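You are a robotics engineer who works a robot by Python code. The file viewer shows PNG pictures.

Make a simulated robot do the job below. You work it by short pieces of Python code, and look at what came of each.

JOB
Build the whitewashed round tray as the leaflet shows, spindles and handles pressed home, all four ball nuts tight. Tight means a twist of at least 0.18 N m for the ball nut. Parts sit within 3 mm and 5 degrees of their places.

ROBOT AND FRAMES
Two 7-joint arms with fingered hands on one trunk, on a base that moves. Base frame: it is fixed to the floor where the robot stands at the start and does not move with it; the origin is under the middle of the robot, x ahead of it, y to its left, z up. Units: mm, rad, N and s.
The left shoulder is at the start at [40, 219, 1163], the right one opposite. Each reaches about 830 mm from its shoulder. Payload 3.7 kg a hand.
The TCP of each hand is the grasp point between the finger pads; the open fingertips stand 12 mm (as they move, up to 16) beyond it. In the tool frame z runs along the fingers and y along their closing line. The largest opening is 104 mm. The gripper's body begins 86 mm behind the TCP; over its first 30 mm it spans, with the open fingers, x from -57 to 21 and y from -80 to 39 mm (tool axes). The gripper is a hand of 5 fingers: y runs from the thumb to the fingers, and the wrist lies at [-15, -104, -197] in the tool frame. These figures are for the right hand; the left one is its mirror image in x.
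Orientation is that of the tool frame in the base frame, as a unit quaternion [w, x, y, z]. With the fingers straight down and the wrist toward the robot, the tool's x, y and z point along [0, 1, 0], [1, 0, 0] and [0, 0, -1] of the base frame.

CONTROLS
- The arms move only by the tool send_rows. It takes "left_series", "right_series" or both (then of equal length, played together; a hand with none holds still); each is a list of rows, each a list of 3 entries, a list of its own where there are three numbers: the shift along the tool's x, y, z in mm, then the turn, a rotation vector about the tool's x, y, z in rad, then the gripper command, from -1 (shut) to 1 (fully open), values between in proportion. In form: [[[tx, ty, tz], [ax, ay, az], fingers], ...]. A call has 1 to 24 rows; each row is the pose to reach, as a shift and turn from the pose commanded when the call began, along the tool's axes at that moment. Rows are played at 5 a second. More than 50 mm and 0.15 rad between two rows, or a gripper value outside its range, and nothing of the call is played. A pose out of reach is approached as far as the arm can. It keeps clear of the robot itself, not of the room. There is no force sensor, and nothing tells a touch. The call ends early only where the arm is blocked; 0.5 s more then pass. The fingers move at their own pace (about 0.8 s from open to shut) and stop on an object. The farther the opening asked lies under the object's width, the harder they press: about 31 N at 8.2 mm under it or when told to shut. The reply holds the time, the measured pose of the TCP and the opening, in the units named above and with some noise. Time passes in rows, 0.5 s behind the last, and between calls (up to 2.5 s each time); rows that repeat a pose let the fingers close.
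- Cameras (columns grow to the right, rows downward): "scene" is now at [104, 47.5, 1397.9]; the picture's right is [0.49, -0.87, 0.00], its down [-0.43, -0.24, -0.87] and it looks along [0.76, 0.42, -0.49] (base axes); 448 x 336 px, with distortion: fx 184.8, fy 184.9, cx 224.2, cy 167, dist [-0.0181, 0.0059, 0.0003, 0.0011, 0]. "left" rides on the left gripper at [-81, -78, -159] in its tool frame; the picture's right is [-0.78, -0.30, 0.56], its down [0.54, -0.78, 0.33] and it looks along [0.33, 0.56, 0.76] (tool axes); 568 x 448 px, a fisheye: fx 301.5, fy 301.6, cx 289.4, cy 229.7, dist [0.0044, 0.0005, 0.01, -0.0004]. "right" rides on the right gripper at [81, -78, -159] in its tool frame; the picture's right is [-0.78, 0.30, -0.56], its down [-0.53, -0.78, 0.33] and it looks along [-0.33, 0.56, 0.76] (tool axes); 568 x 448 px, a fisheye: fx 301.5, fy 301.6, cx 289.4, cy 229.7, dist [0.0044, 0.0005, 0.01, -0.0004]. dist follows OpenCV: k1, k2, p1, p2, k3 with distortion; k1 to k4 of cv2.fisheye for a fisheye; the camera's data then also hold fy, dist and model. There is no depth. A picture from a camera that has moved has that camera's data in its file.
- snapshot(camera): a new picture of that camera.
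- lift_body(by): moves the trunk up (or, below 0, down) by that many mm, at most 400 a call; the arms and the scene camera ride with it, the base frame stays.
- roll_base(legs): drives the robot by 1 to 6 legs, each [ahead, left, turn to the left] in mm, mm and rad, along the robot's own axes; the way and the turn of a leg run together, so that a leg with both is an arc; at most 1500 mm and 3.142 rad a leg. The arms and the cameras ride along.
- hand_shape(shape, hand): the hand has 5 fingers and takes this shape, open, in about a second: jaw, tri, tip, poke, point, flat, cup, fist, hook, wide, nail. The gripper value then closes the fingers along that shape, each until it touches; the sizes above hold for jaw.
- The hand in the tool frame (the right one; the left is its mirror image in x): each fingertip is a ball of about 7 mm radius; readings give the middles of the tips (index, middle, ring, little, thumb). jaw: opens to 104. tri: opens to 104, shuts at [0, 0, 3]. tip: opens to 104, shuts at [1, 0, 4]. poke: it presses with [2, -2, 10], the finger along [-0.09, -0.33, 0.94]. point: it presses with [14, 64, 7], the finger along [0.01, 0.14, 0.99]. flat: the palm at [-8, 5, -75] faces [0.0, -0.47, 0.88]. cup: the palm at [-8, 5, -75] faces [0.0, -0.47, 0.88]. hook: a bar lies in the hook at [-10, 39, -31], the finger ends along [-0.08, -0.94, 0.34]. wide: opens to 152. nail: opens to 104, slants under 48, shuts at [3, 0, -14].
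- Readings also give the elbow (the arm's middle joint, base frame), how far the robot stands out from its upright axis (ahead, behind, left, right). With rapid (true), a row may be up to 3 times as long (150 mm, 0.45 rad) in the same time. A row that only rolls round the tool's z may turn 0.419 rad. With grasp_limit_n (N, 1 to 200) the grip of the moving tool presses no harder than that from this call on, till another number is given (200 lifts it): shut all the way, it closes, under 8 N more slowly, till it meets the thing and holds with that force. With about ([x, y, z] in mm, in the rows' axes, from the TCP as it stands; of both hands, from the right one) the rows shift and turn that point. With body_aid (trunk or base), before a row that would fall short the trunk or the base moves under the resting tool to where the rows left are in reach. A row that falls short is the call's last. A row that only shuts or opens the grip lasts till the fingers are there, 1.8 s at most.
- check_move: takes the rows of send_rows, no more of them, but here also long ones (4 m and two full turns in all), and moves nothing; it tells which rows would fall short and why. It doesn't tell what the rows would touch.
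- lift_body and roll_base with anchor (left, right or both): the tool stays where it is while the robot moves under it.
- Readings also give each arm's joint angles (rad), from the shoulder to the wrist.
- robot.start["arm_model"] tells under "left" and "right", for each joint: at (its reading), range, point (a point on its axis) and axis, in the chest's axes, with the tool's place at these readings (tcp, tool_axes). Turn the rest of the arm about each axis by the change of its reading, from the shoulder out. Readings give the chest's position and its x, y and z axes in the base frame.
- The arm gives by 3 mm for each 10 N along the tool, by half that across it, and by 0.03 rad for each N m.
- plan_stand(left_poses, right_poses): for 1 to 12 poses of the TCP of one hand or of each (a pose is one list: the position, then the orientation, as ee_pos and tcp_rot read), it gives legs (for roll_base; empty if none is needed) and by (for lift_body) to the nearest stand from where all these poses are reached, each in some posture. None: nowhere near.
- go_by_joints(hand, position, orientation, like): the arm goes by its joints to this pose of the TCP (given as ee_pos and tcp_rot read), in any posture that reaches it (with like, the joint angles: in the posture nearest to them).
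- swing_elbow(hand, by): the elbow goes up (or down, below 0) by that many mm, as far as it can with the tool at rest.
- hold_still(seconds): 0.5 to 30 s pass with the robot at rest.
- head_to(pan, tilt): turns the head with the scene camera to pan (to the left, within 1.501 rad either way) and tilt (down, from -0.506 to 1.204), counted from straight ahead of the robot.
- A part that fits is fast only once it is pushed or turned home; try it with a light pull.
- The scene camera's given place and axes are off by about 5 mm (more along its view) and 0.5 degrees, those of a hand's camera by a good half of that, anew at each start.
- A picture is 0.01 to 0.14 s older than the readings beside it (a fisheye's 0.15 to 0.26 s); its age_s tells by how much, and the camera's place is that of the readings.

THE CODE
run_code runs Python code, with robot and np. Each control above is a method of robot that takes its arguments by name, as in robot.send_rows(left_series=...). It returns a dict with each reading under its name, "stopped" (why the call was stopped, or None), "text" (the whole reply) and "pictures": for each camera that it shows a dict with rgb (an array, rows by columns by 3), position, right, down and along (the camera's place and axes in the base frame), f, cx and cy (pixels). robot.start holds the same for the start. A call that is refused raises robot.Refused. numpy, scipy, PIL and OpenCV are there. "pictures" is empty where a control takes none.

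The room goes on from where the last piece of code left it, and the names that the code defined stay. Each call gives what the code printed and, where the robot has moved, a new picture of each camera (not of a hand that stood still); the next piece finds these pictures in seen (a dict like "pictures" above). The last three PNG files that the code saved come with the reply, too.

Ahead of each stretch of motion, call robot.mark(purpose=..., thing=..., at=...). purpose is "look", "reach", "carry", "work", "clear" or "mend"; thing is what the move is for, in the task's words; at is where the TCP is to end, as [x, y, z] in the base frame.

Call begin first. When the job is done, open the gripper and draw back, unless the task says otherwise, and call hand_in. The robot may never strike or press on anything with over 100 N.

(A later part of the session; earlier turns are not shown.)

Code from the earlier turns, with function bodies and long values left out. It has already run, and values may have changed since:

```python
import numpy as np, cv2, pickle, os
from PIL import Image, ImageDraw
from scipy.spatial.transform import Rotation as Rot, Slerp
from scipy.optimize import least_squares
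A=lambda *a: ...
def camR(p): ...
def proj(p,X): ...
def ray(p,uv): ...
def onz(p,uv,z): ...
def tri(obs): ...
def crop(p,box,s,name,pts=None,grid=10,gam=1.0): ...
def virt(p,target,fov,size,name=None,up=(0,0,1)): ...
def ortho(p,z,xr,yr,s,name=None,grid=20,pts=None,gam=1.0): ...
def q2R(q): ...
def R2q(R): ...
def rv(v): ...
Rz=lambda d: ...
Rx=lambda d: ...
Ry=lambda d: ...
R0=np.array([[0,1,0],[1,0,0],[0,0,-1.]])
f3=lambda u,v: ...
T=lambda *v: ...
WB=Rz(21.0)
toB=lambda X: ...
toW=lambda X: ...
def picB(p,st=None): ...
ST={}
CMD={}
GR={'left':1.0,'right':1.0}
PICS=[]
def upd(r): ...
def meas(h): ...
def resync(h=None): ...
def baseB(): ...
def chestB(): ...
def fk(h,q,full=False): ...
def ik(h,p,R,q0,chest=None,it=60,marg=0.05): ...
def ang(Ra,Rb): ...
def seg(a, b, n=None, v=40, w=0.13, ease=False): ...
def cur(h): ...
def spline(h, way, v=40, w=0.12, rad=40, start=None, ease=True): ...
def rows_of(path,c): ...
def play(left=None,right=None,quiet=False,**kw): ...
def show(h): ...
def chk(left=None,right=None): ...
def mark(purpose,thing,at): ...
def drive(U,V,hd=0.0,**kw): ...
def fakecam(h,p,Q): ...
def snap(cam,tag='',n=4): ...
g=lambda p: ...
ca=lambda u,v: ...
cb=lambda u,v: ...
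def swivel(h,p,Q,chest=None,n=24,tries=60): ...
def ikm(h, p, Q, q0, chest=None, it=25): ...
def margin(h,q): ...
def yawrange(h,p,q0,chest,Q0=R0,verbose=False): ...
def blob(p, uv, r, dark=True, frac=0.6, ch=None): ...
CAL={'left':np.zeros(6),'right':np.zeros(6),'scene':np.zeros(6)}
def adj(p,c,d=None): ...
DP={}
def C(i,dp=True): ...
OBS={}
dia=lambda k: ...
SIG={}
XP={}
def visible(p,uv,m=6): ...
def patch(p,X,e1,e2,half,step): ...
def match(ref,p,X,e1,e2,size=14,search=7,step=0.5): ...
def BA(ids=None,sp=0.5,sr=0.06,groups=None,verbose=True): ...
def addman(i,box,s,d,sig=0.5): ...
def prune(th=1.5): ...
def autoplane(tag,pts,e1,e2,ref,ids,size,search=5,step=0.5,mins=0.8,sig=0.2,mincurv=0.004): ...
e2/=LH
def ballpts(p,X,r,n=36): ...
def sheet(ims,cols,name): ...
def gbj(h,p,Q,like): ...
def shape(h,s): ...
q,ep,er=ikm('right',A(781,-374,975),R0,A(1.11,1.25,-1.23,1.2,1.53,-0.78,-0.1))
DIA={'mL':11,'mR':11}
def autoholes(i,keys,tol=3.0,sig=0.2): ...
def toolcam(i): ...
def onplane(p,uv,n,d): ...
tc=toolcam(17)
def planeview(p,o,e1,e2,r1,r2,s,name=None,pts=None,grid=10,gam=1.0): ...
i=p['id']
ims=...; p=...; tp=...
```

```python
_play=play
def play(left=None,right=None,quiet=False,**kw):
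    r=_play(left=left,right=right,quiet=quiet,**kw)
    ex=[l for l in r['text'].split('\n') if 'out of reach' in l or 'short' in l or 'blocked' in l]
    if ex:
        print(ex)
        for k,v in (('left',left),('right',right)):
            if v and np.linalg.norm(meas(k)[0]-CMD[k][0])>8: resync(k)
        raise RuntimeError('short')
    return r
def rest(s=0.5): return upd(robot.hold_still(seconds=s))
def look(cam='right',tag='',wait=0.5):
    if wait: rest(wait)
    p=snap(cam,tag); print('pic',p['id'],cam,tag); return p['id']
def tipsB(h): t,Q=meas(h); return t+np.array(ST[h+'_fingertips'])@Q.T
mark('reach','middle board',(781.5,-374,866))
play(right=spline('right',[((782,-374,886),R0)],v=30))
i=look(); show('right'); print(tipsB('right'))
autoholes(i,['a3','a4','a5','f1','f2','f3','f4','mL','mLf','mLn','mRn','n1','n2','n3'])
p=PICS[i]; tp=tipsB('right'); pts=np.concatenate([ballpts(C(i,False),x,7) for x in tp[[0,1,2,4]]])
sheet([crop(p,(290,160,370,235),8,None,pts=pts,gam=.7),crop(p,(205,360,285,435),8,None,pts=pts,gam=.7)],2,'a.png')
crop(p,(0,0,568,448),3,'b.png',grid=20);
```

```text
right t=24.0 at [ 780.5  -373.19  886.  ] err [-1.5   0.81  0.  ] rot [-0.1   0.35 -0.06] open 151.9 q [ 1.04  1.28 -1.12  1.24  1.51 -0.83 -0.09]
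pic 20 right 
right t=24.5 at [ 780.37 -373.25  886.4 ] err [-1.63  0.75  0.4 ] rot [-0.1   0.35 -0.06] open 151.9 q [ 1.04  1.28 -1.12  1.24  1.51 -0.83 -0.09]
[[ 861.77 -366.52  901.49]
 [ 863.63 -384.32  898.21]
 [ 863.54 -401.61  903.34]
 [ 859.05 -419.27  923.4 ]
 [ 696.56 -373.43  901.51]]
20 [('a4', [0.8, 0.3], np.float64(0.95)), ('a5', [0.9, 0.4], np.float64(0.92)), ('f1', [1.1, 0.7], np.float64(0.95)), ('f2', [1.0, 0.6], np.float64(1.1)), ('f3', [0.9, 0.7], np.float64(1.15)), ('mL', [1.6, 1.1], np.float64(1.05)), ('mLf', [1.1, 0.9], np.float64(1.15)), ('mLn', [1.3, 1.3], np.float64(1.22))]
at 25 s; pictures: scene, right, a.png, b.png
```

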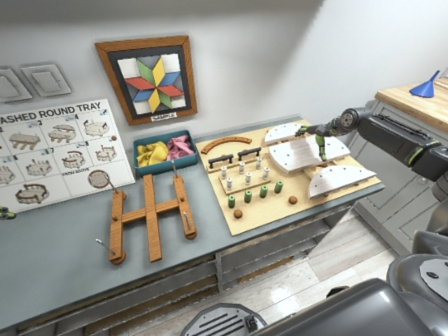

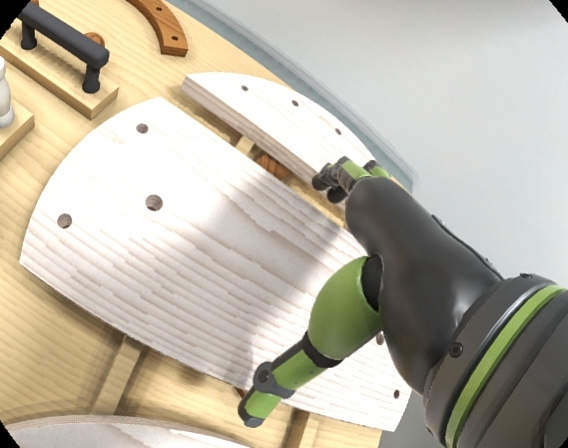

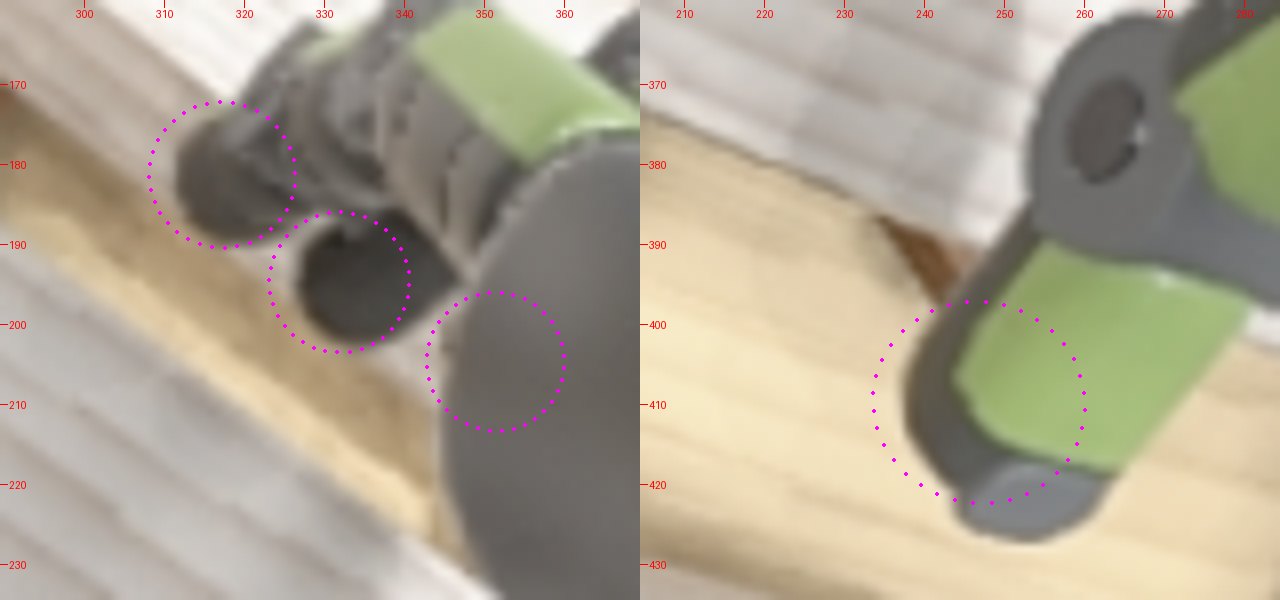

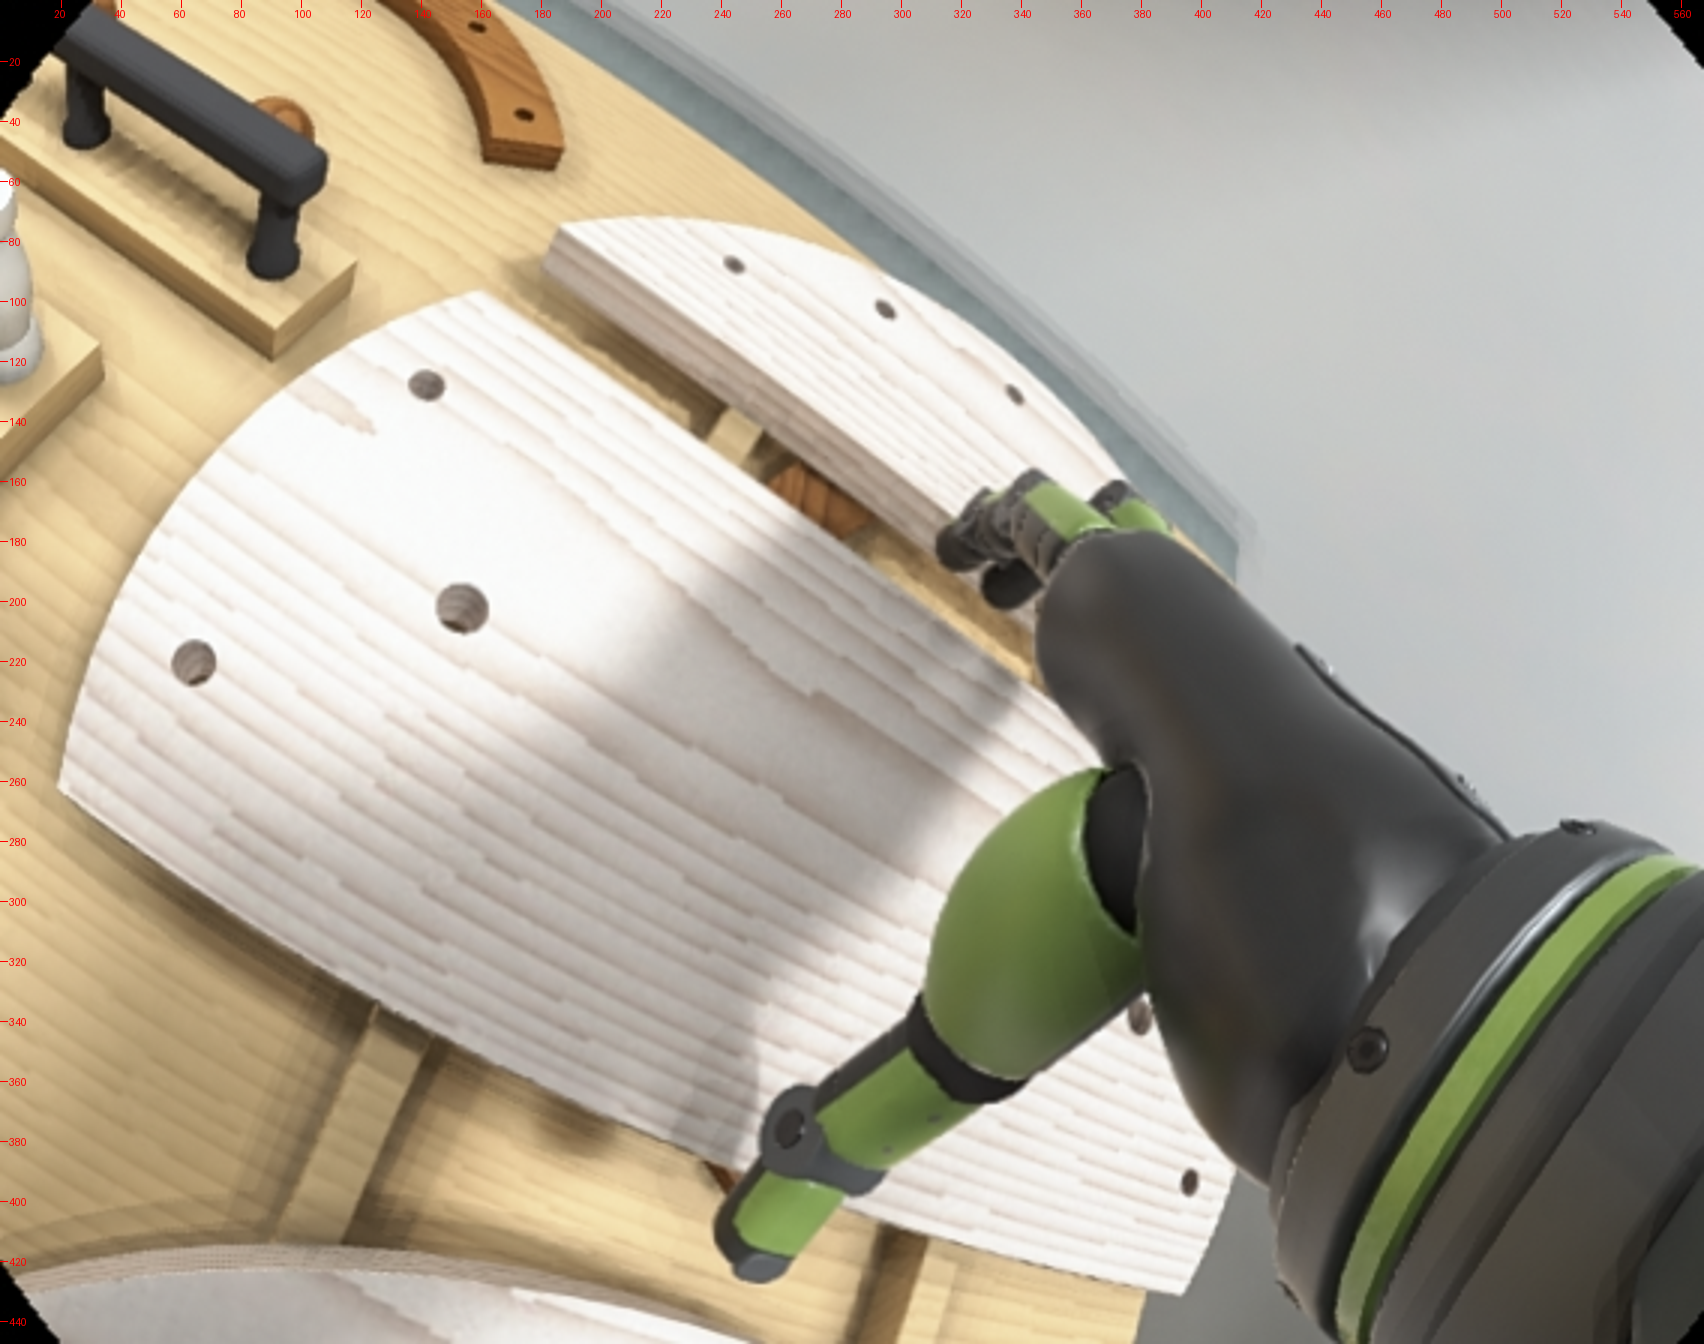

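```python
BA(verbose=False); print(CAL['right'],DP[20])
mark('reach','middle board',(781.5,-375,867))
a=(A(783,-375.5,874),R0,1.0); b=(A(783,-375.5,867),R0,1.0)
play(right=[a,b,(b[0],R0,-1.0)])
print(tipsB('right')); i1=look(tag='mid gripped'); print(ST['right_opening'],ST['right_fingertips'])
mark('carry','middle board',(781.5,-375,877))
play(right=[(A(783,-375.5,871),R0,-1),(A(783,-375.5,877),R0,-1)])
i2=look(tag='mid lifted'); print(ST['right_opening'],ST['right_fingertips'])
sheet([crop(PICS[i1],(0,60,440,448),2,None,grid=20),crop(PICS[i2],(0,60,440,448),2,None,grid=20)],2,'a.png')
```

```text
[ 3.25  2.47 -6.1   0.22  0.09 -0.03] [ 0.17  0.66 -0.13  0.02  0.01  0.01]
right t=26.1 at [ 782.18 -375.23  870.1 ] err [-0.82  0.27  3.1 ] rot [-0.1   0.35 -0.06] open 146.4 q [ 1.01  1.26 -1.12  1.21  1.52 -0.8  -0.12]
[[ 860.24 -370.    879.32]
 [ 859.11 -386.9   877.25]
 [ 857.01 -403.6   879.99]
 [ 851.3  -418.06  897.66]
 [ 698.58 -375.01  886.41]]
pic 21 right mid gripped
144.8 [[5.3, 78.0, -9.7], [-11.6, 76.9, -7.6], [-28.1, 77.5, -10.5], [-42.8, 69.0, -27.9], [0.2, -83.1, -15.3]]
right t=27.5 at [ 782.65 -374.02  875.7 ] err [-0.35  1.48 -1.3 ] rot [-0.17  0.44 -0.06] open 141.9 q [ 1.02  1.27 -1.11  1.21  1.51 -0.82 -0.11]
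pic 22 right mid lifted
141.1 [[6.0, 73.9, -7.0], [-11.0, 73.9, -6.0], [-27.4, 76.2, -12.1], [-42.2, 65.0, -26.0], [-0.4, -78.9, -12.7]]
at 28 s; pictures: scene, right, a.png
```

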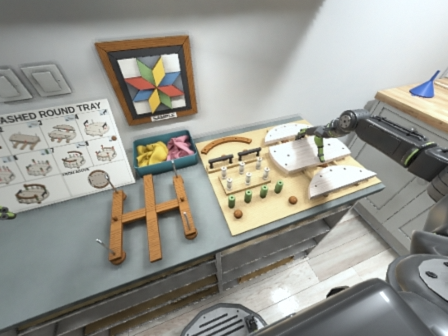

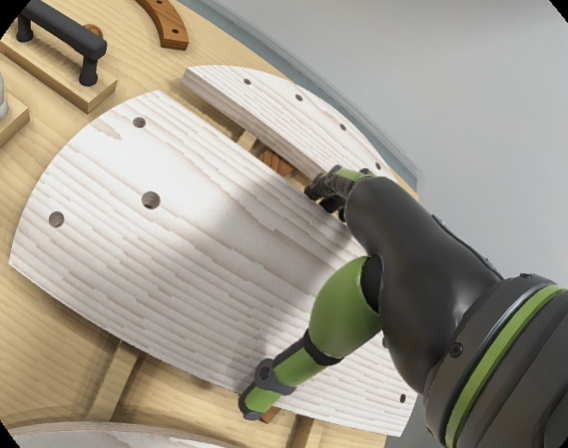

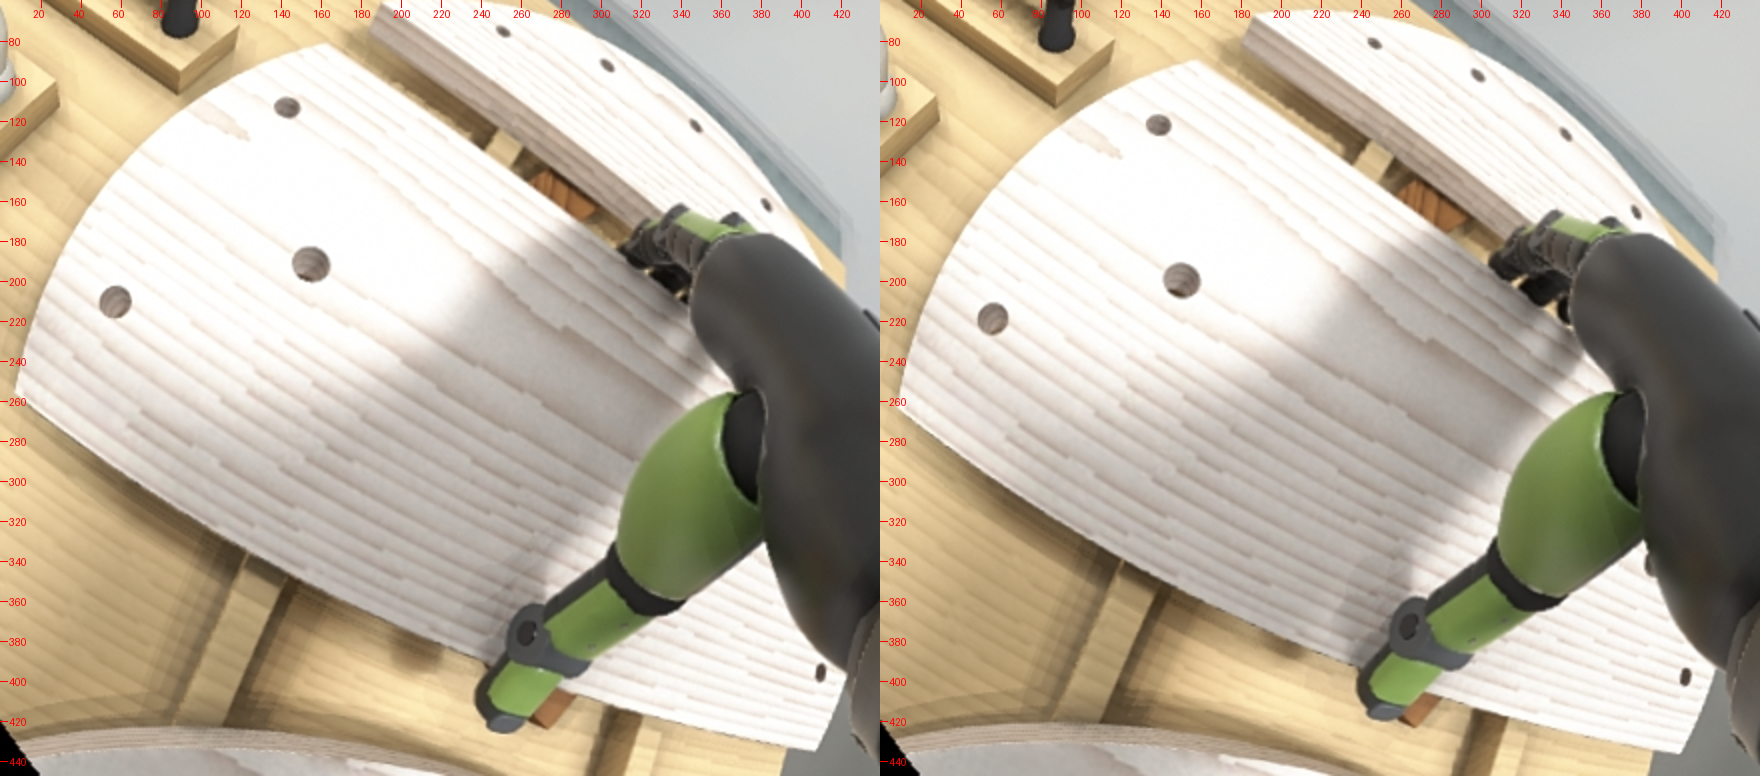

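```python
MB={'mL':A(0,100.4,0),'mR':A(0,-100.4,0),'mLf':A(40,137.7,0),'mLn':A(-40,137.7,0),'mRn':A(-40,-137.7,0),'mRf':A(40,-137.7,0)}
def findholes(p,model,t,Q,dia,tol=8,frac=0.65,vis=True):
    o={}
    for k,x in model.items():
        X=t+Q@x; uv=proj(p,X)
        if vis and not visible(p,uv,8): continue
        d=X-p['position']; n=np.linalg.norm(d); r=(dia.get(k,8.5) if isinstance(dia,dict) else dia)/2*p['f']/n*np.sqrt(abs(d@Q[:,2])/n)
        b=blob(p,uv,r,frac=frac)
        if b is not None and np.linalg.norm(b[:2]-uv)<tol and 0.6<b[2]/r<1.5: o[k]=b[:2]
    return o
def fitpose(obs,model,t,Q,st=(20,20,20),sr=(5,5,10),sig=0.2):
    # obs: list of (cam,{key:uv})
    def f(x):
        R=rv(np.radians(x[3:]))@Q; o=[x[:3]/A(st),x[3:]/A(sr)]
        for p,d in obs:
            for k,u in d.items(): o.append((proj(p,t+x[:3]+R@model[k])-u)/sig)
        return np.concatenate(o)
    s=least_squares(f,np.zeros(6)); sd=np.sqrt(np.diag(np.linalg.inv(s.jac.T@s.jac)))
    return t+s.x[:3],rv(np.radians(s.x[3:]))@Q,np.abs(s.fun[6:]).max()*sig,sd
deg=lambda Q: np.degrees(Rot.from_matrix(Q).as_rotvec())
for i,m in ((20,{'mL':(154,202),'mLf':(142,128),'mLn':(64,220),'mRn':(396,394)}),(i1,{'mL':(155,191),'mLf':(143,113),'mLn':(57,210),'mRn':(409,395)}),(i2,{'mL':(150.5,199),'mLf':(139,122),'mLn':(56,218),'mRn':(402.5,397)})):
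    o={k:blob(PICS[i],u,{'mL':8,'mLf':5.5,'mLn':7,'mRn':3.3}[k],frac=.65)[:2] for k,u in m.items()}
    print(i,PICS[i]['tcp'][0]); t,Q,e,sd=fitpose([(C(i),o)],MB,A(780.9,-376.4,885),np.eye(3)); print(t,deg(Q),e,sd)
```

```text
20 [ 780.37 -373.25  886.4 ]
[ 781.29 -377.67  884.89] [-0.08 -0.33  0.19] 0.013188590734472427 [0.13 0.14 0.18 0.19 0.38 0.07]
21 [ 781.64 -375.24  870.3 ]
[ 781.86 -378.5   884.85] [-0.12 -0.11  0.17] 0.02361461969451284 [0.12 0.13 0.16 0.15 0.32 0.06]
22 [ 783.55 -375.01  877.7 ]
[ 779.63 -379.2   886.39] [-0.24 -0.22  0.1 ] 0.049196142183575375 [0.12 0.14 0.17 0.16 0.34 0.06]
at 28 s; pictures: none, as the robot has not moved
```

```python
mark('mend','middle board',(775,-365,930))
play(right=[(A(783,-375.5,872),R0,-1),(A(783,-375.5,872),R0,1),(A(783,-375.5,885),R0,1),(A(782,-372,910),R0,1),(A(780,-365,935),R0,1)])
i=look(tag='released')
o=findholes(C(i),MB,A(780,-379,885),np.eye(3),{'mL':11,'mR':11}); print(o); t,Q,e,sd=fitpose([(C(i),o)],MB,A(780.9,-376.4,885),np.eye(3),st=(20,20,.3),sr=(.1,.1,10)); print(t,deg(Q),e,sd); MIDP=(t,Q)
# handles, spindles, right counter
c3=lambda i,u:(C(i),f3(*u))
print('h2 right foot',tri([c3(17,(259,447)),c3(15,(345,545)),c3(14,(806,813)),c3(20,(274,258))]))
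print('h2 left foot',tri([c3(17,(103,333)),c3(15,(181,431)),c3(14,(675,734)),c3(20,(86,131))]))
print('h2 right end top',tri([c3(17,(281,388)),c3(15,(371,497)),c3(14,(850,800)),c3(20,(310,165))]))
print('rack corner',tri([c3(17,(263,511)),c3(15,(353,606)),c3(20,(273,337))]),tri([c3(17,(323,444)),c3(15,(404,543)),c3(20,(357,260))]))
print('sp6 pin',tri([c3(17,(32,431)),c3(15,(145,555)),c3(14,(757,882))]))
print('sp rack corner',tri([c3(17,(134,522)),c3(15,(229,627)),c3(20,(102,342))]))
print('counter corner',tri([c3(2,(1303,481)),(C(11),(403,86))]))
crop(snap('scene'),(330,40,448,300),6,'a.png')
print('floor corner',onz(C(2),f3(963,805),0),onz(C(2),f3(965,1050),0),onz(C(2),f3(975,1340),0))
```

```text
right t=30.2 at [ 780.45 -363.    934.4 ] err [ 0.45  2.   -0.6 ] rot [-0.19  0.28 -0.06] open 151.8 q [ 1.11  1.31 -1.06  1.32  1.46 -0.96 -0.03]
pic 23 right released
{'mL': array([152.1 , 238.85]), 'mLf': array([140.03, 173.45]), 'mLn': array([ 81.19, 256.37]), 'mRn': array([361.97, 395.2 ])}
[ 778.7  -378.08  885.11] [-0.02 -0.01  0.21] 0.14854740929433774 [0.12 0.09 0.19 0.08 0.1  0.05]
h2 right foot (array([ 841.21, -174.87,  864.88]), array([0.67, 0.3 , 0.69, 0.19]))
h2 left foot (array([840.23, -94.89, 865.31]), array([0.3 , 0.37, 0.46, 0.05]))
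h2 right end top (array([ 844.04, -180.16,  898.45]), array([0.27, 0.19, 0.06, 0.21]))
rack corner (array([ 825.97, -189.64,  857.56]), array([0.34, 0.41, 0.12])) (array([ 854.69, -192.63,  866.22]), array([0.16, 0.46, 0.43]))
sp6 pin (array([ 775.75, -142.74,  919.78]), array([1.14, 0.64, 1.11]))
sp rack corner (array([ 792.53, -159.34,  864.  ]), array([0.73, 0.84, 0.59]))
counter corner (array([ 698.09, -564.39, 1134.75]), array([4.33, 3.32]))
floor corner [  853.81 -1195.73     0.  ] [  367.9  -1184.14     0.  ] [ -205.75 -1203.29     0.  ]
at 31 s; pictures: scene, right, a.png
```

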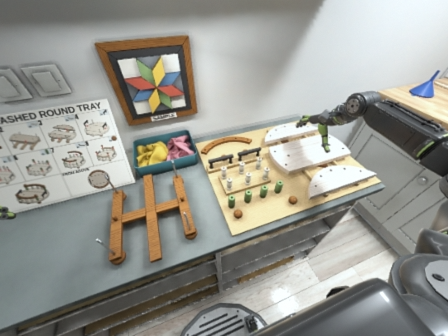

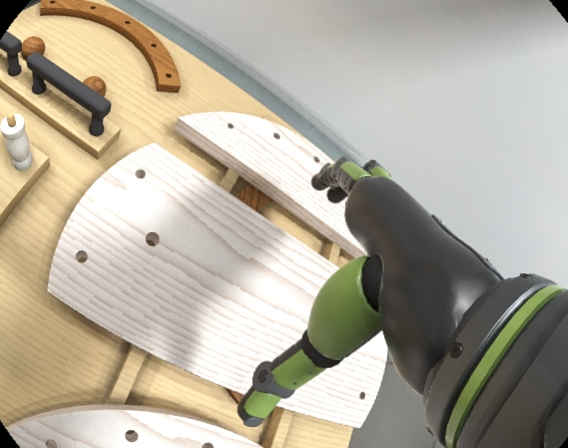

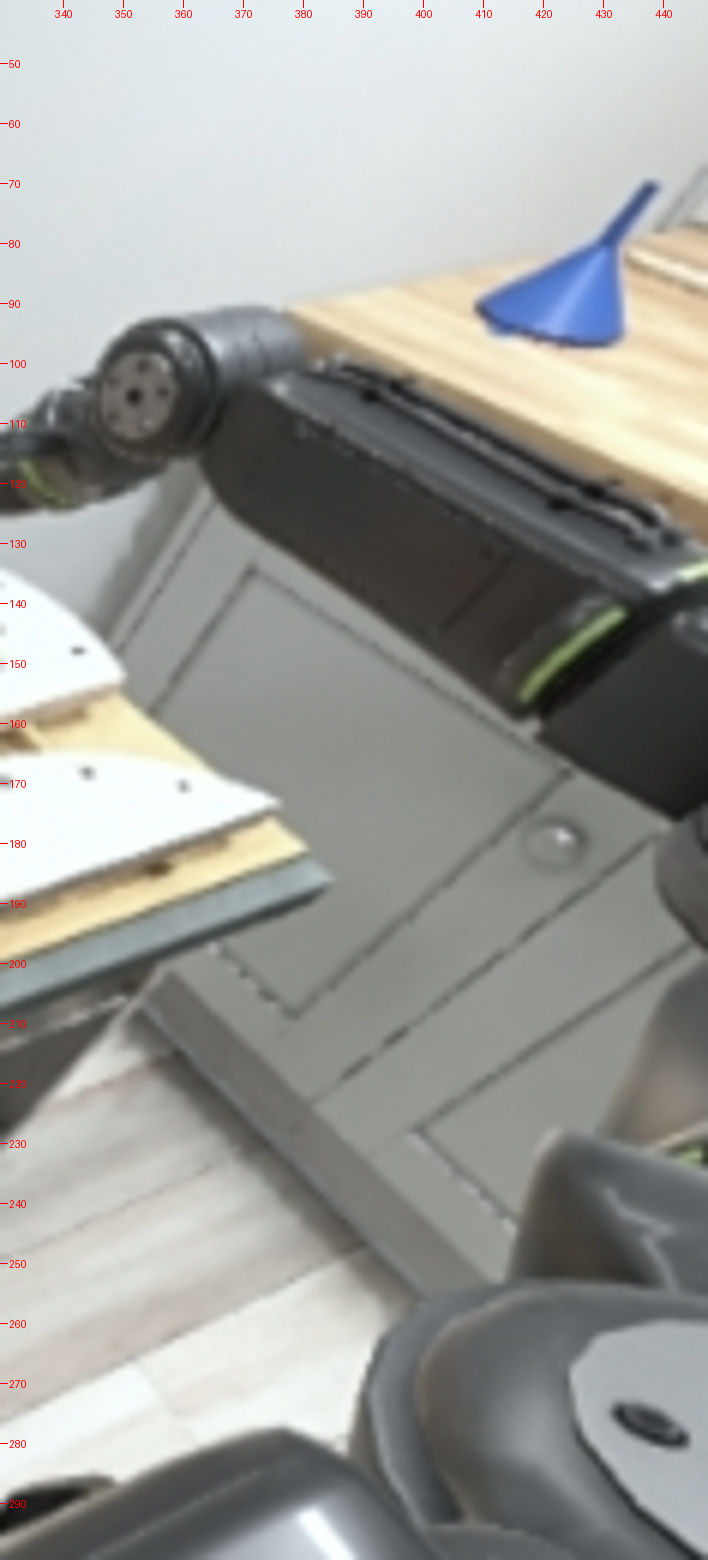

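```python
shape('right','jaw')
QL=Rz(6.3)@Rx(-8)@R0; QR=Rz(-6.3)@Rx(8)@R0
print(QL[:,2],QR[:,2])
G2=-0.23
sh=A(0,469,0)
pL=A(779,-190,1010); pR=A(779,-566,1010)
mark('reach','middle board',pR+sh)
pl_=spline('left',[((700,470,1040),Rz(-12)@Ry(-5)@Rx(-10)@R0,0.5),(pL+sh,QL,G2)]); pr_=spline('right',[((779,-320,1000),R0,0.6),(pR+sh,QR,G2)])
n=max(len(pl_),len(pr_)); print(len(pl_),len(pr_))
chk(left=pl_+[pl_[-1]]*(n-len(pl_)),right=pr_+[pr_[-1]]*(n-len(pr_)))
```

```text
right jaw 96.5 [[6.6, 59.1, 2.3], [-10.7, 60.1, 3.4], [-28.4, 61.7, -1.6], [-42.7, 59.2, -21.3], [1.2, -59.7, 1.6]]
[ 0.02 -0.14 -0.99] [ 0.02  0.14 -0.99]
9 9
check: every row is in reach
left fingertips at the last pose, as now bent (base frame): [[682.0, 561.0, 1009.0], [675.0, 576.0, 1006.0], [668.0, 592.0, 1007.0], [657.0, 606.0, 1024.0], [575.0, 512.0, 1009.0]]
right fingertips at the last pose, as now bent (base frame): [[818.0, 210.0, 1009.0], [822.0, 194.0, 1005.0], [827.0, 177.0, 1006.0], [829.0, 159.0, 1023.0], [704.0, 174.0, 1008.0]]
at 32 s; pictures: scene, right
```

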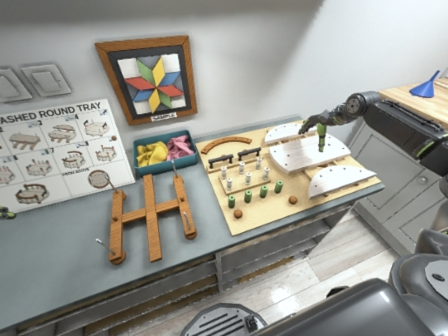

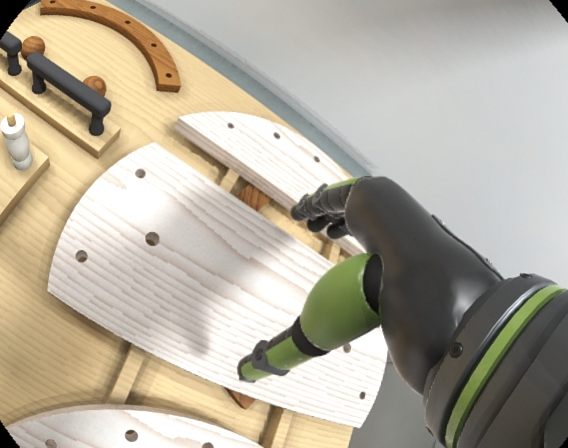

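```python
play(left=pl_,right=pr_)
iL=look('left','over frame'); iR=look('right','over parts',0)
mark('reach','middle board',pR)
drive(250,-300,0); rest(); resync(); show('left'); show('right')
iL2=look('left','over mid L',0); iR2=look('right','over mid R',0)
print(ST['left_fingertips'],ST['right_fingertips'])
crop(PICS[iL],(0,0,568,448),3,'a.png',grid=20);
```

```text
left t=34.1 at [ 780.78  276.03 1011.5 ] err [ 1.78 -2.97  1.5 ] rot [ 0.15 -0.09 -0.24] open 41.5 q [-1.02  2.56  1.01  1.9   1.26 -0.99  1.6 ]
right t=34.1 at [ 778.98  -97.   1007.9 ] err [-0.02 -0.   -2.1 ] rot [-0.22  0.07  0.21] open 41.0 q [ 1.29  1.05 -1.07  1.9   1.09 -1.35  0.94]
pic 25 left over frame
pic 26 right over parts
base [ 249.31 -298.15   -0.  ] None
left t=38.3 at [ 777.17 -196.03 1011.6 ] err [0. 0. 0.] rot [0. 0. 0.] open 40.5 q [-1.02  2.56  1.01  1.9   1.25 -0.98  1.6 ]
right t=38.3 at [ 776.06 -571.15 1009.5 ] err [0. 0. 0.] rot [0. 0. 0.] open 40.5 q [ 1.29  1.05 -1.07  1.9   1.09 -1.35  0.94]
pic 27 left over mid L
pic 28 right over mid R
[[-5.1, 27.7, 3.7], [11.0, 27.6, 2.6], [27.8, 28.2, -0.1], [43.0, 29.9, -12.2], [-0.1, -28.1, 2.6]] [[5.9, 27.7, 4.0], [-10.8, 27.5, 3.5], [-27.9, 27.8, -0.1], [-42.9, 30.1, -12.5], [-0.3, -28.9, 3.0]]
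at 38 s; pictures: scene, right, left, a.png
```

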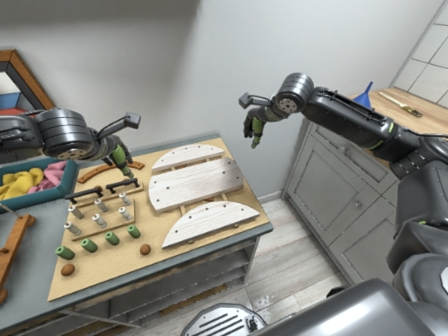

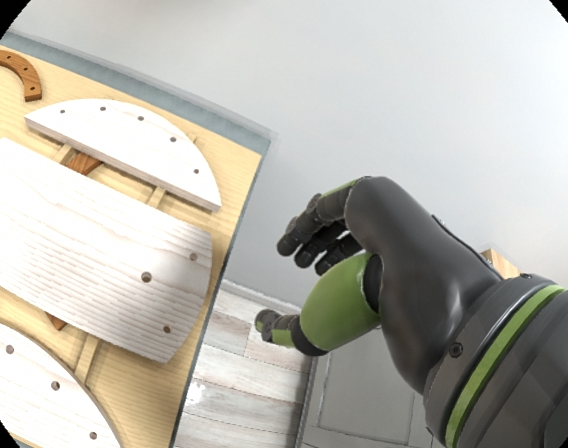

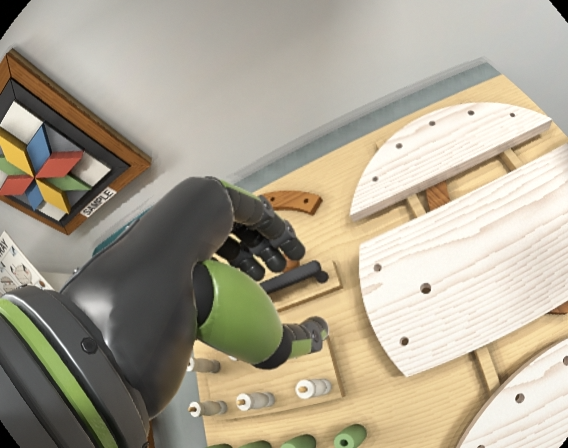

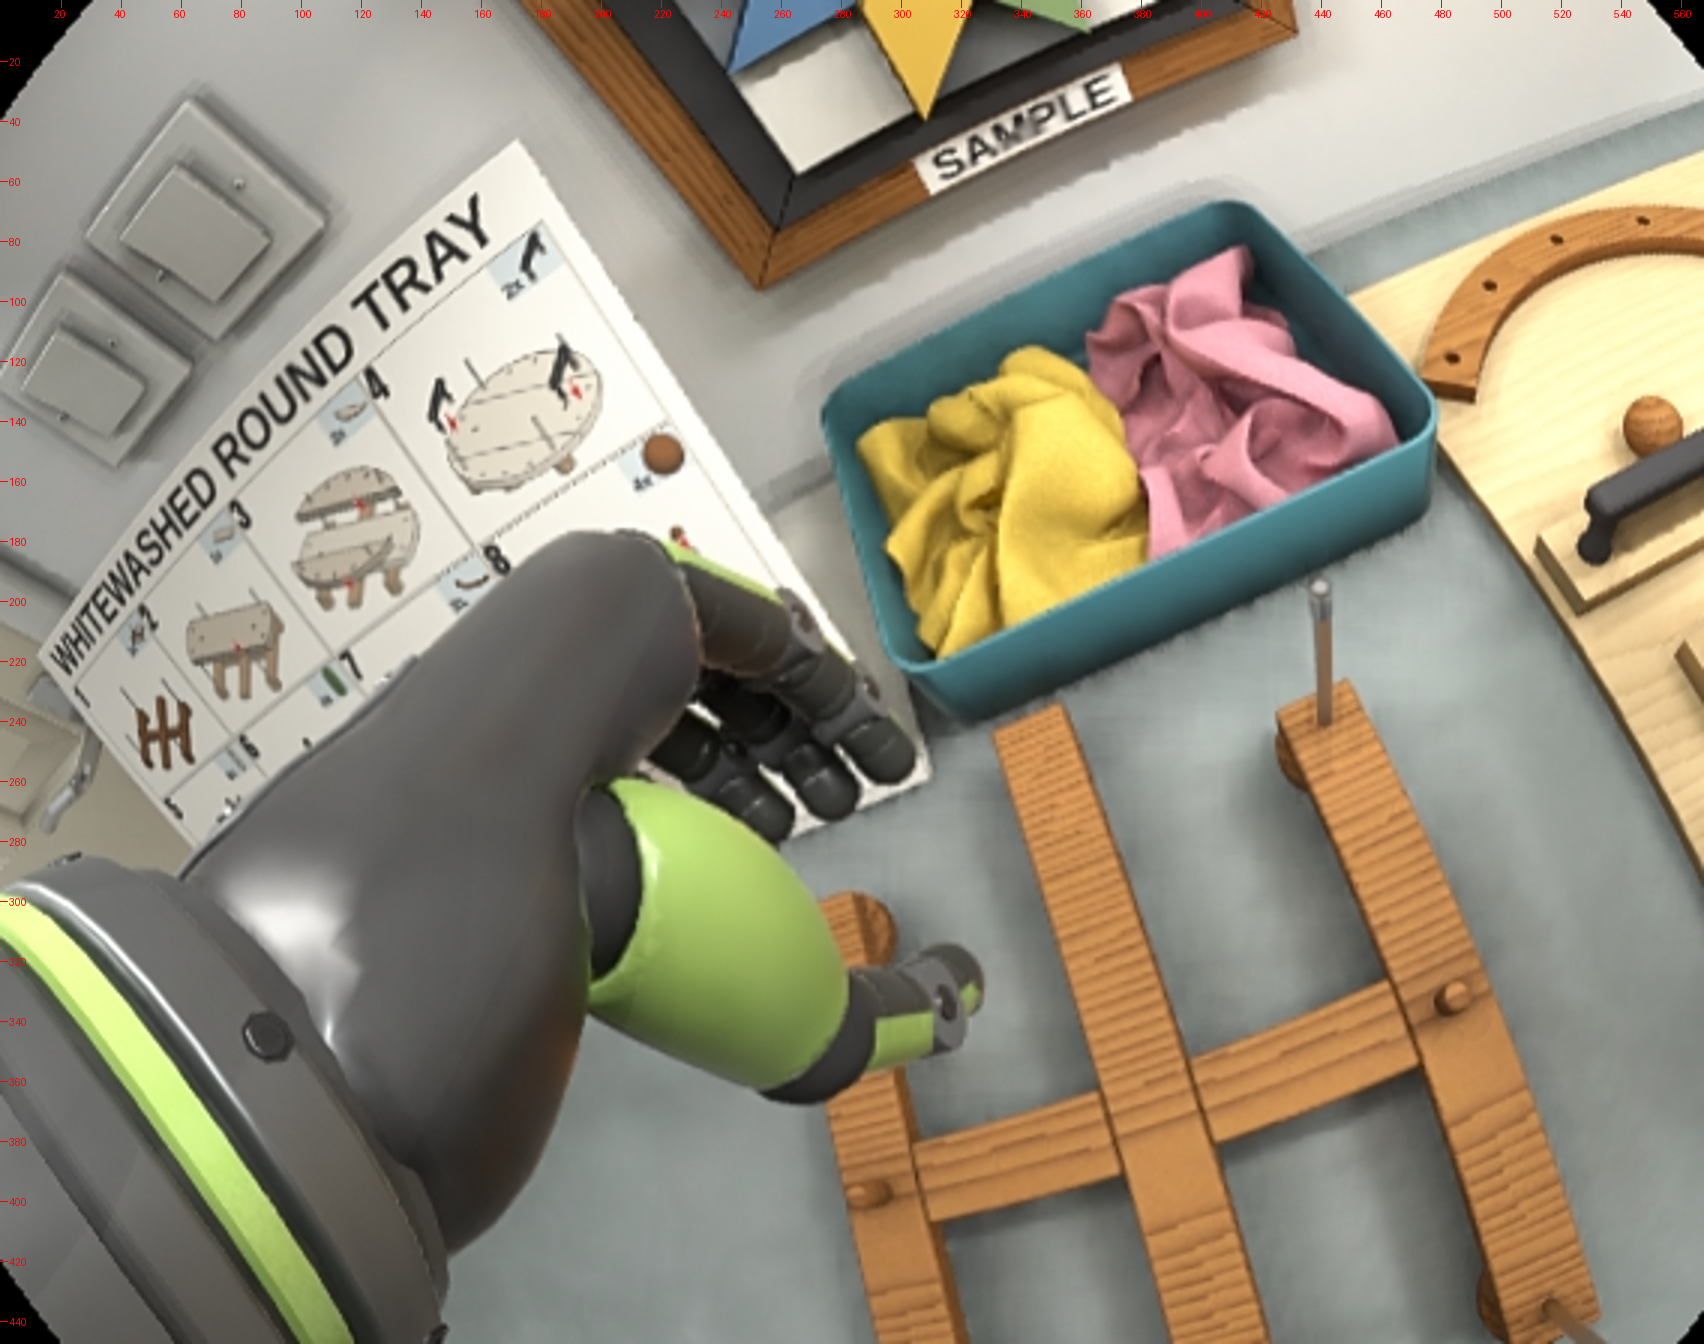

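```python
for k,x in MB.items(): XP[k+'2']=MIDP[0]+MIDP[1]@x; DIA[k+'2']=11 if len(k)==2 else 8.7
XP['n4']=A(645.6,-431.3,884.6); XP['n5']=A(615,-477.4,884.6)
static=['a1','a2','a3','a4','a5','f1','f2','f3','f4','f5','n1','n2','n3','n4','n5','g1','g2','g3','g4']
for i in (23,25,26,27,28): autoholes(i,static+[k+'2' for k in MB])
def autopatch(i,tag,e1,e2,ref,size,search=3,step=0.4,mins=0.8):
    n=0
    for k in [k for k in XP if k.startswith(tag) and (k,ref) in OBS]:
        X=onplane(C(ref),OBS[(k,ref)],np.cross(e1,e2),np.cross(e1,e2)@XP[k])
        m=match(C(ref),C(i),X,e1,e2,size,search,step)
        if m is not None and m[1]>mins and m[2]>0.004: OBS[(k,i)]=m[0]; SIG[(k,i)]=0.25; n+=1
    return n
EU,EV,EZ=np.eye(3); LFE=e2.copy()
for i in (25,26,27): print(autopatch(i,'fr',EU,EV,13,11,mins=.75),autopatch(i,'lf',EV,LFE,7,22,5,.7),autopatch(i,'wp',EV,EZ,13,18,5,.8,.85))
addman(25,(0,0),3,{'pegR':(1457,995),'pegL':(858,1195),'rodFR':(1321,586),'c3':(992,734),'c4':(1062,702),'x1':(1101,1092),'x2':(1214,1142),'x3':(1391,981),'x4':(930,1221)},0.6)
BA(verbose=False); prune(1.3); BA()
for k in ['mL2','mR2','mLf2','mLn2','mRf2','mRn2','pegL','pegR','rodFR','rodFL','rodNL','rodNR']: print(k,XP[k])
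ims=[]
for j,box in ((27,(255,220,345,360)),(28,(240,215,330,355))):
    p=PICS[j]; tp=p['tcp'][0]+p['tips']@p['tcp'][1].T
    ims.append(crop(p,box,8,None,pts=np.concatenate([ballpts(C(j,False),x,7) for x in tp[[0,1,4]]]),gam=.7))
sheet(ims,2,'a.png')
chk(left=spline('left',[((779,-196,880),QL)]),right=spline('right',[((779,-560,880),QR)]));
```

```text
23 [('a3', [0.5, 0.4], np.float64(0.96)), ('a4', [0.5, 0.4], np.float64(0.89)), ('a5', [0.5, 0.4], np.float64(0.89)), ('f1', [0.5, 0.3], np.float64(0.91)), ('f2', [0.6, 0.3], np.float64(1.11)), ('f3', [0.5, 0.3], np.float64(1.16)), ('n2', [0.5, 0.1], np.float64(1.25)), ('mL2', [-0.2, -0.1], np.float64(1.06)), ('mLf2', [0.0, -0.1], np.float64(1.03)), ('mLn2', [0.1, 0.1], np.float64(1.12)), ('mRn2', [0.1, 0.0], np.float64(1.03))]
25 [('a1', [0.1, 0.0], np.float64(0.92)), ('a2', [-0.0, 0.0], np.float64(0.94)), ('a3', [0.1, 0.2], np.float64(0.98)), ('a4', [-0.1, 0.3], np.float64(0.98))]
26 [('a1', [0.6, -0.4], np.float64(0.92)), ('a2', [0.3, -0.5], np.float64(0.86)), ('a3', [0.3, -0.4], np.float64(0.88)), ('a4', [-0.0, -0.4], np.float64(0.87)), ('g1', [0.9, -1.7], np.float64(0.99)), ('g2', [0.7, -1.9], np.float64(0.99)), ('g3', [0.5, -1.7], np.float64(0.92)), ('mL2', [-1.0, -1.3], np.float64(1.05)), ('mLn2', [-0.9, -1.4], np.float64(1.05))]
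27 [('a5', [-1.0, 0.8], np.float64(0.86)), ('f1', [-0.9, 1.0], np.float64(0.93)), ('f2', [-0.7, 1.0], np.float64(1.12)), ('f3', [-0.6, 0.9], np.float64(1.16)), ('f4', [-0.0, 0.2], np.float64(1.19)), ('f5', [-0.3, 0.8], np.float64(1.0)), ('n2', [-1.5, 2.1], np.float64(1.27)), ('mL2', [-1.9, 2.0], np.float64(1.02)), ('mLf2', [-1.8, 1.7], np.float64(1.03)), ('mLn2', [-1.8, 1.9], np.float64(1.01))]
28 [('a4', [-0.3, 0.3], np.float64(0.96)), ('a5', [-0.1, 0.3], np.float64(0.99)), ('f1', [-0.3, 0.2], np.float64(1.0)), ('f2', [-0.3, 0.1], np.float64(1.17)), ('f3', [-0.2, 0.1], np.float64(1.21)), ('f4', [1.0, 0.1], np.float64(1.18)), ('f5', [0.8, 0.3], np.float64(0.95)), ('n3', [-0.3, 0.0], np.float64(1.32)), ('n4', [1.6, 0.5], np.float64(1.25)), ('n5', [2.2, 0.1], np.float64(1.09)), ('mR2', [-0.2, 0.3], np.float64(1.04)), ('mRn2', [-0.9, 0.7], np.float64(0.89)), ('mRf2', [-0.3, 0.7], np.float64(1.18))]
5 12 3
0 0 0
0 0 6
drop x3 10 1.5; drop mRf2 28 1.4; cost 289.47091488591246 n 1278
left [-0.97 -0.23  3.54  0.33  0.05  0.17] +- [0.9  0.94 1.04 0.06 0.05 0.04]
right [ 2.25  2.79 -6.36  0.17  0.13 -0.01] +- [1.01 0.96 1.06 0.05 0.05 0.05]
scene [-2.   -0.43  0.2   0.06 -0.3   0.04] +- [4.21 4.24 7.96 0.3  0.3  0.5 ]
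1 left 44 med 0.11 max 1.09 [-0.18 -0.13  0.31 -0.01 -0.05 -0.02]
2 right 31 med 0.10 max 1.17 [-0.31  0.07  0.82  0.01 -0.07 -0.03]
4 left 54 med 0.06 max 0.92 [ 0.8   0.04 -0.65  0.03  0.   -0.06]
5 right 28 med 0.19 max 0.99 [ 0.01  0.06 -0.29 -0.05  0.05  0.07]
7 left 32 med 0.04 max 0.11 [-0.01  0.01  0.3  -0.02 -0.    0.03]
8 right 40 med 0.07 max 0.34 [-0.2  -0.44 -0.1  -0.05  0.04  0.01]
9 scene 1 med 0.06 max 0.06 [-0.01  0.02  0.    0.    0.    0.  ]
10 left 59 med 0.10 max 1.17 [ 0.39  0.08 -0.44  0.04 -0.03  0.  ]
12 left 64 med 0.08 max 1.27 [-0.17  0.03 -0.41  0.02  0.06 -0.03]
13 right 76 med 0.10 max 0.78 [ 0.4  -0.25  0.25  0.02 -0.01  0.03]
14 right 25 med 0.14 max 0.94 [ 1.47 -0.52 -0.86 -0.02 -0.08 -0.01]
15 right 15 med 0.09 max 0.38 [-0.19  0.14 -0.66  0.02  0.02 -0.02]
17 right 16 med 0.05 max 0.21 [-0.21  0.34  0.26  0.   -0.   -0.05]
20 right 8 med 0.05 max 0.14 [ 0.15  0.66 -0.11 -0.    0.02  0.01]
23 right 11 med 0.05 max 0.26 [-0.23  0.37  0.06  0.04 -0.    0.02]
25 left 33 med 0.09 max 1.01 [-1.36  0.85  1.1   0.01 -0.01  0.07]
26 right 9 med 0.06 max 0.15 [-1.14 -0.07  0.61 -0.    0.04 -0.01]
27 left 16 med 0.08 max 0.43 [ 0.71 -0.98 -0.3  -0.07 -0.01 -0.  ]
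28 right 11 med 0.06 max 0.24 [ 0.06 -0.26  0.1   0.01 -0.   -0.01]
mL2 [ 777.61 -276.46  883.97]
mR2 [ 779.06 -478.48  885.14]
mLf2 [ 817.49 -239.14  884.41]
mLn2 [ 737.4  -239.43  883.96]
mRf2 [ 819.19 -515.64  885.16]
mRn2 [ 737.79 -514.9   884.76]
pegL [717.96 361.97 890.83]
pegR [717.35 160.01 893.41]
rodFR [822.12 159.77 965.99]
rodFL [822.02 361.53 964.83]
rodNL [612.77 361.4  967.12]
rodNR [612.91 159.87 966.65]
check: left hand would fall short: row 3, 4, 5 (row 3: joint 1, 2 at its end (1 is at the shoulder); short by 23.0 mm and 0.0 rad; another posture of the arm reaches the last pose; with body_aid the robot looks for a place from which the rows are in reach)
left fingertips at the last pose, as now bent (base frame): [[824.0, 104.0, 876.0], [817.0, 119.0, 874.0], [810.0, 134.0, 875.0], [804.0, 151.0, 885.0], [773.0, 85.0, 876.0]]
right fingertips at the last pose, as now bent (base frame): [[952.0, -229.0, 877.0], [956.0, -246.0, 874.0], [962.0, -262.0, 876.0], [968.0, -278.0, 886.0], [900.0, -249.0, 877.0]]
at 38 s; pictures: scene, a.png
```

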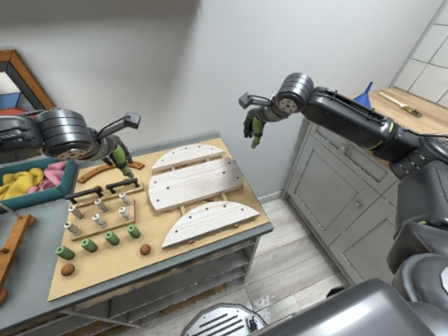

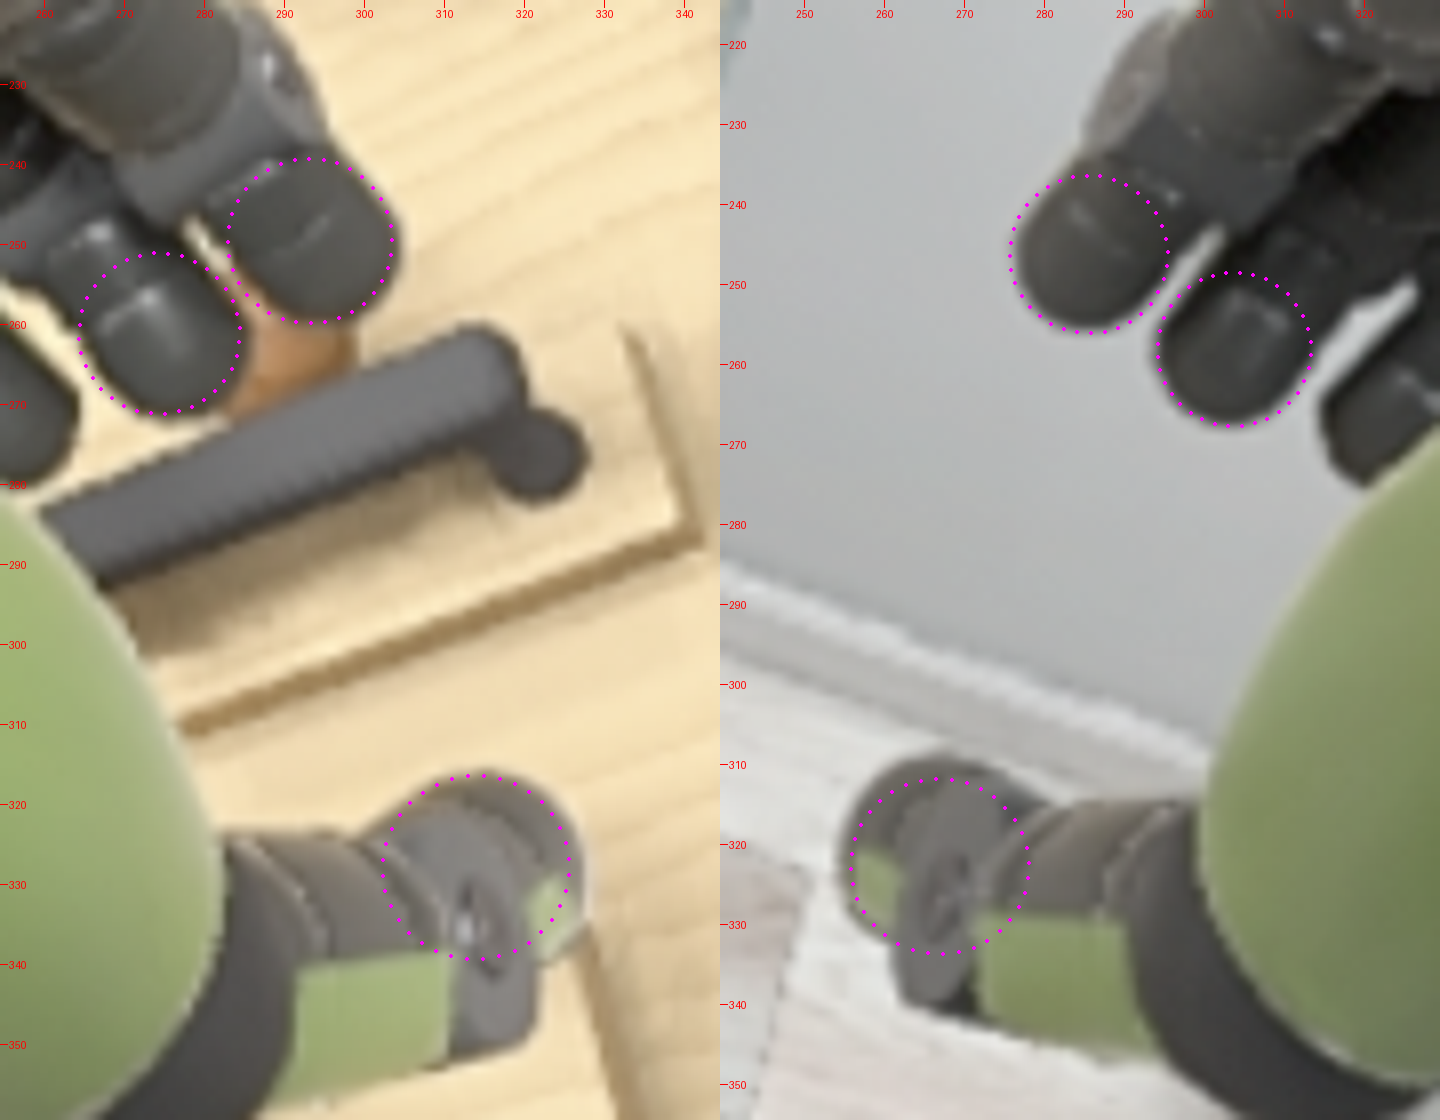

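```python
q0=A(ST['left_joint angles']); c,Cc=chestB()
for e,q,m in swivel('left',A(779,-196,1000),QL,tries=120):
    if q[5]<0 and m>0.3:
        P=np.array([c+Cc@fk('left',q0+(q-q0)*s)[0] for s in np.linspace(0,1,21)])
        print(e.round(),q,round(m,2),P.min(0).round(),P.max(0).round())
print(meas('left'),toB(ST['left_elbow']))
```

```text
[ 552.   68. 1061.] [ 1.15  0.56 -0.93  1.9   0.75 -1.7   1.15] 0.31 [ 699. -197.  928.] [ 804.  217. 1094.]
[ 553.   72. 1068.] [ 1.17  0.57 -0.96  1.9   0.77 -1.68  1.17] 0.33 [ 700. -197.  929.] [ 804.  216. 1094.]
[ 553.   95. 1127.] [ 1.4   0.66 -1.26  1.9   0.92 -1.51  1.32] 0.5 [ 705. -197.  940.] [ 803.  207. 1095.]
[ 553.   95. 1127.] [ 1.4   0.66 -1.26  1.9   0.92 -1.51  1.32] 0.5 [ 705. -197.  940.] [ 803.  207. 1095.]
[ 551.  101. 1168.] [ 1.58  0.69 -1.48  1.9   1.   -1.38  1.41] 0.61 [ 708. -197.  944.] [ 803.  202. 1096.]
[ 549.  101. 1200.] [ 1.72  0.69 -1.66  1.9   1.06 -1.28  1.47] 0.61 [ 710. -197.  947.] [ 803.  200. 1096.]
(array([ 777.17, -196.03, 1011.6 ]), array([[-0.1 ,  0.99,  0.01],
       [ 0.99,  0.1 , -0.13],
       [-0.13,  0.  , -0.99]])) [ 529.48   77.61 1298.5 ]
at 38 s; pictures: none, as the robot has not moved
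```

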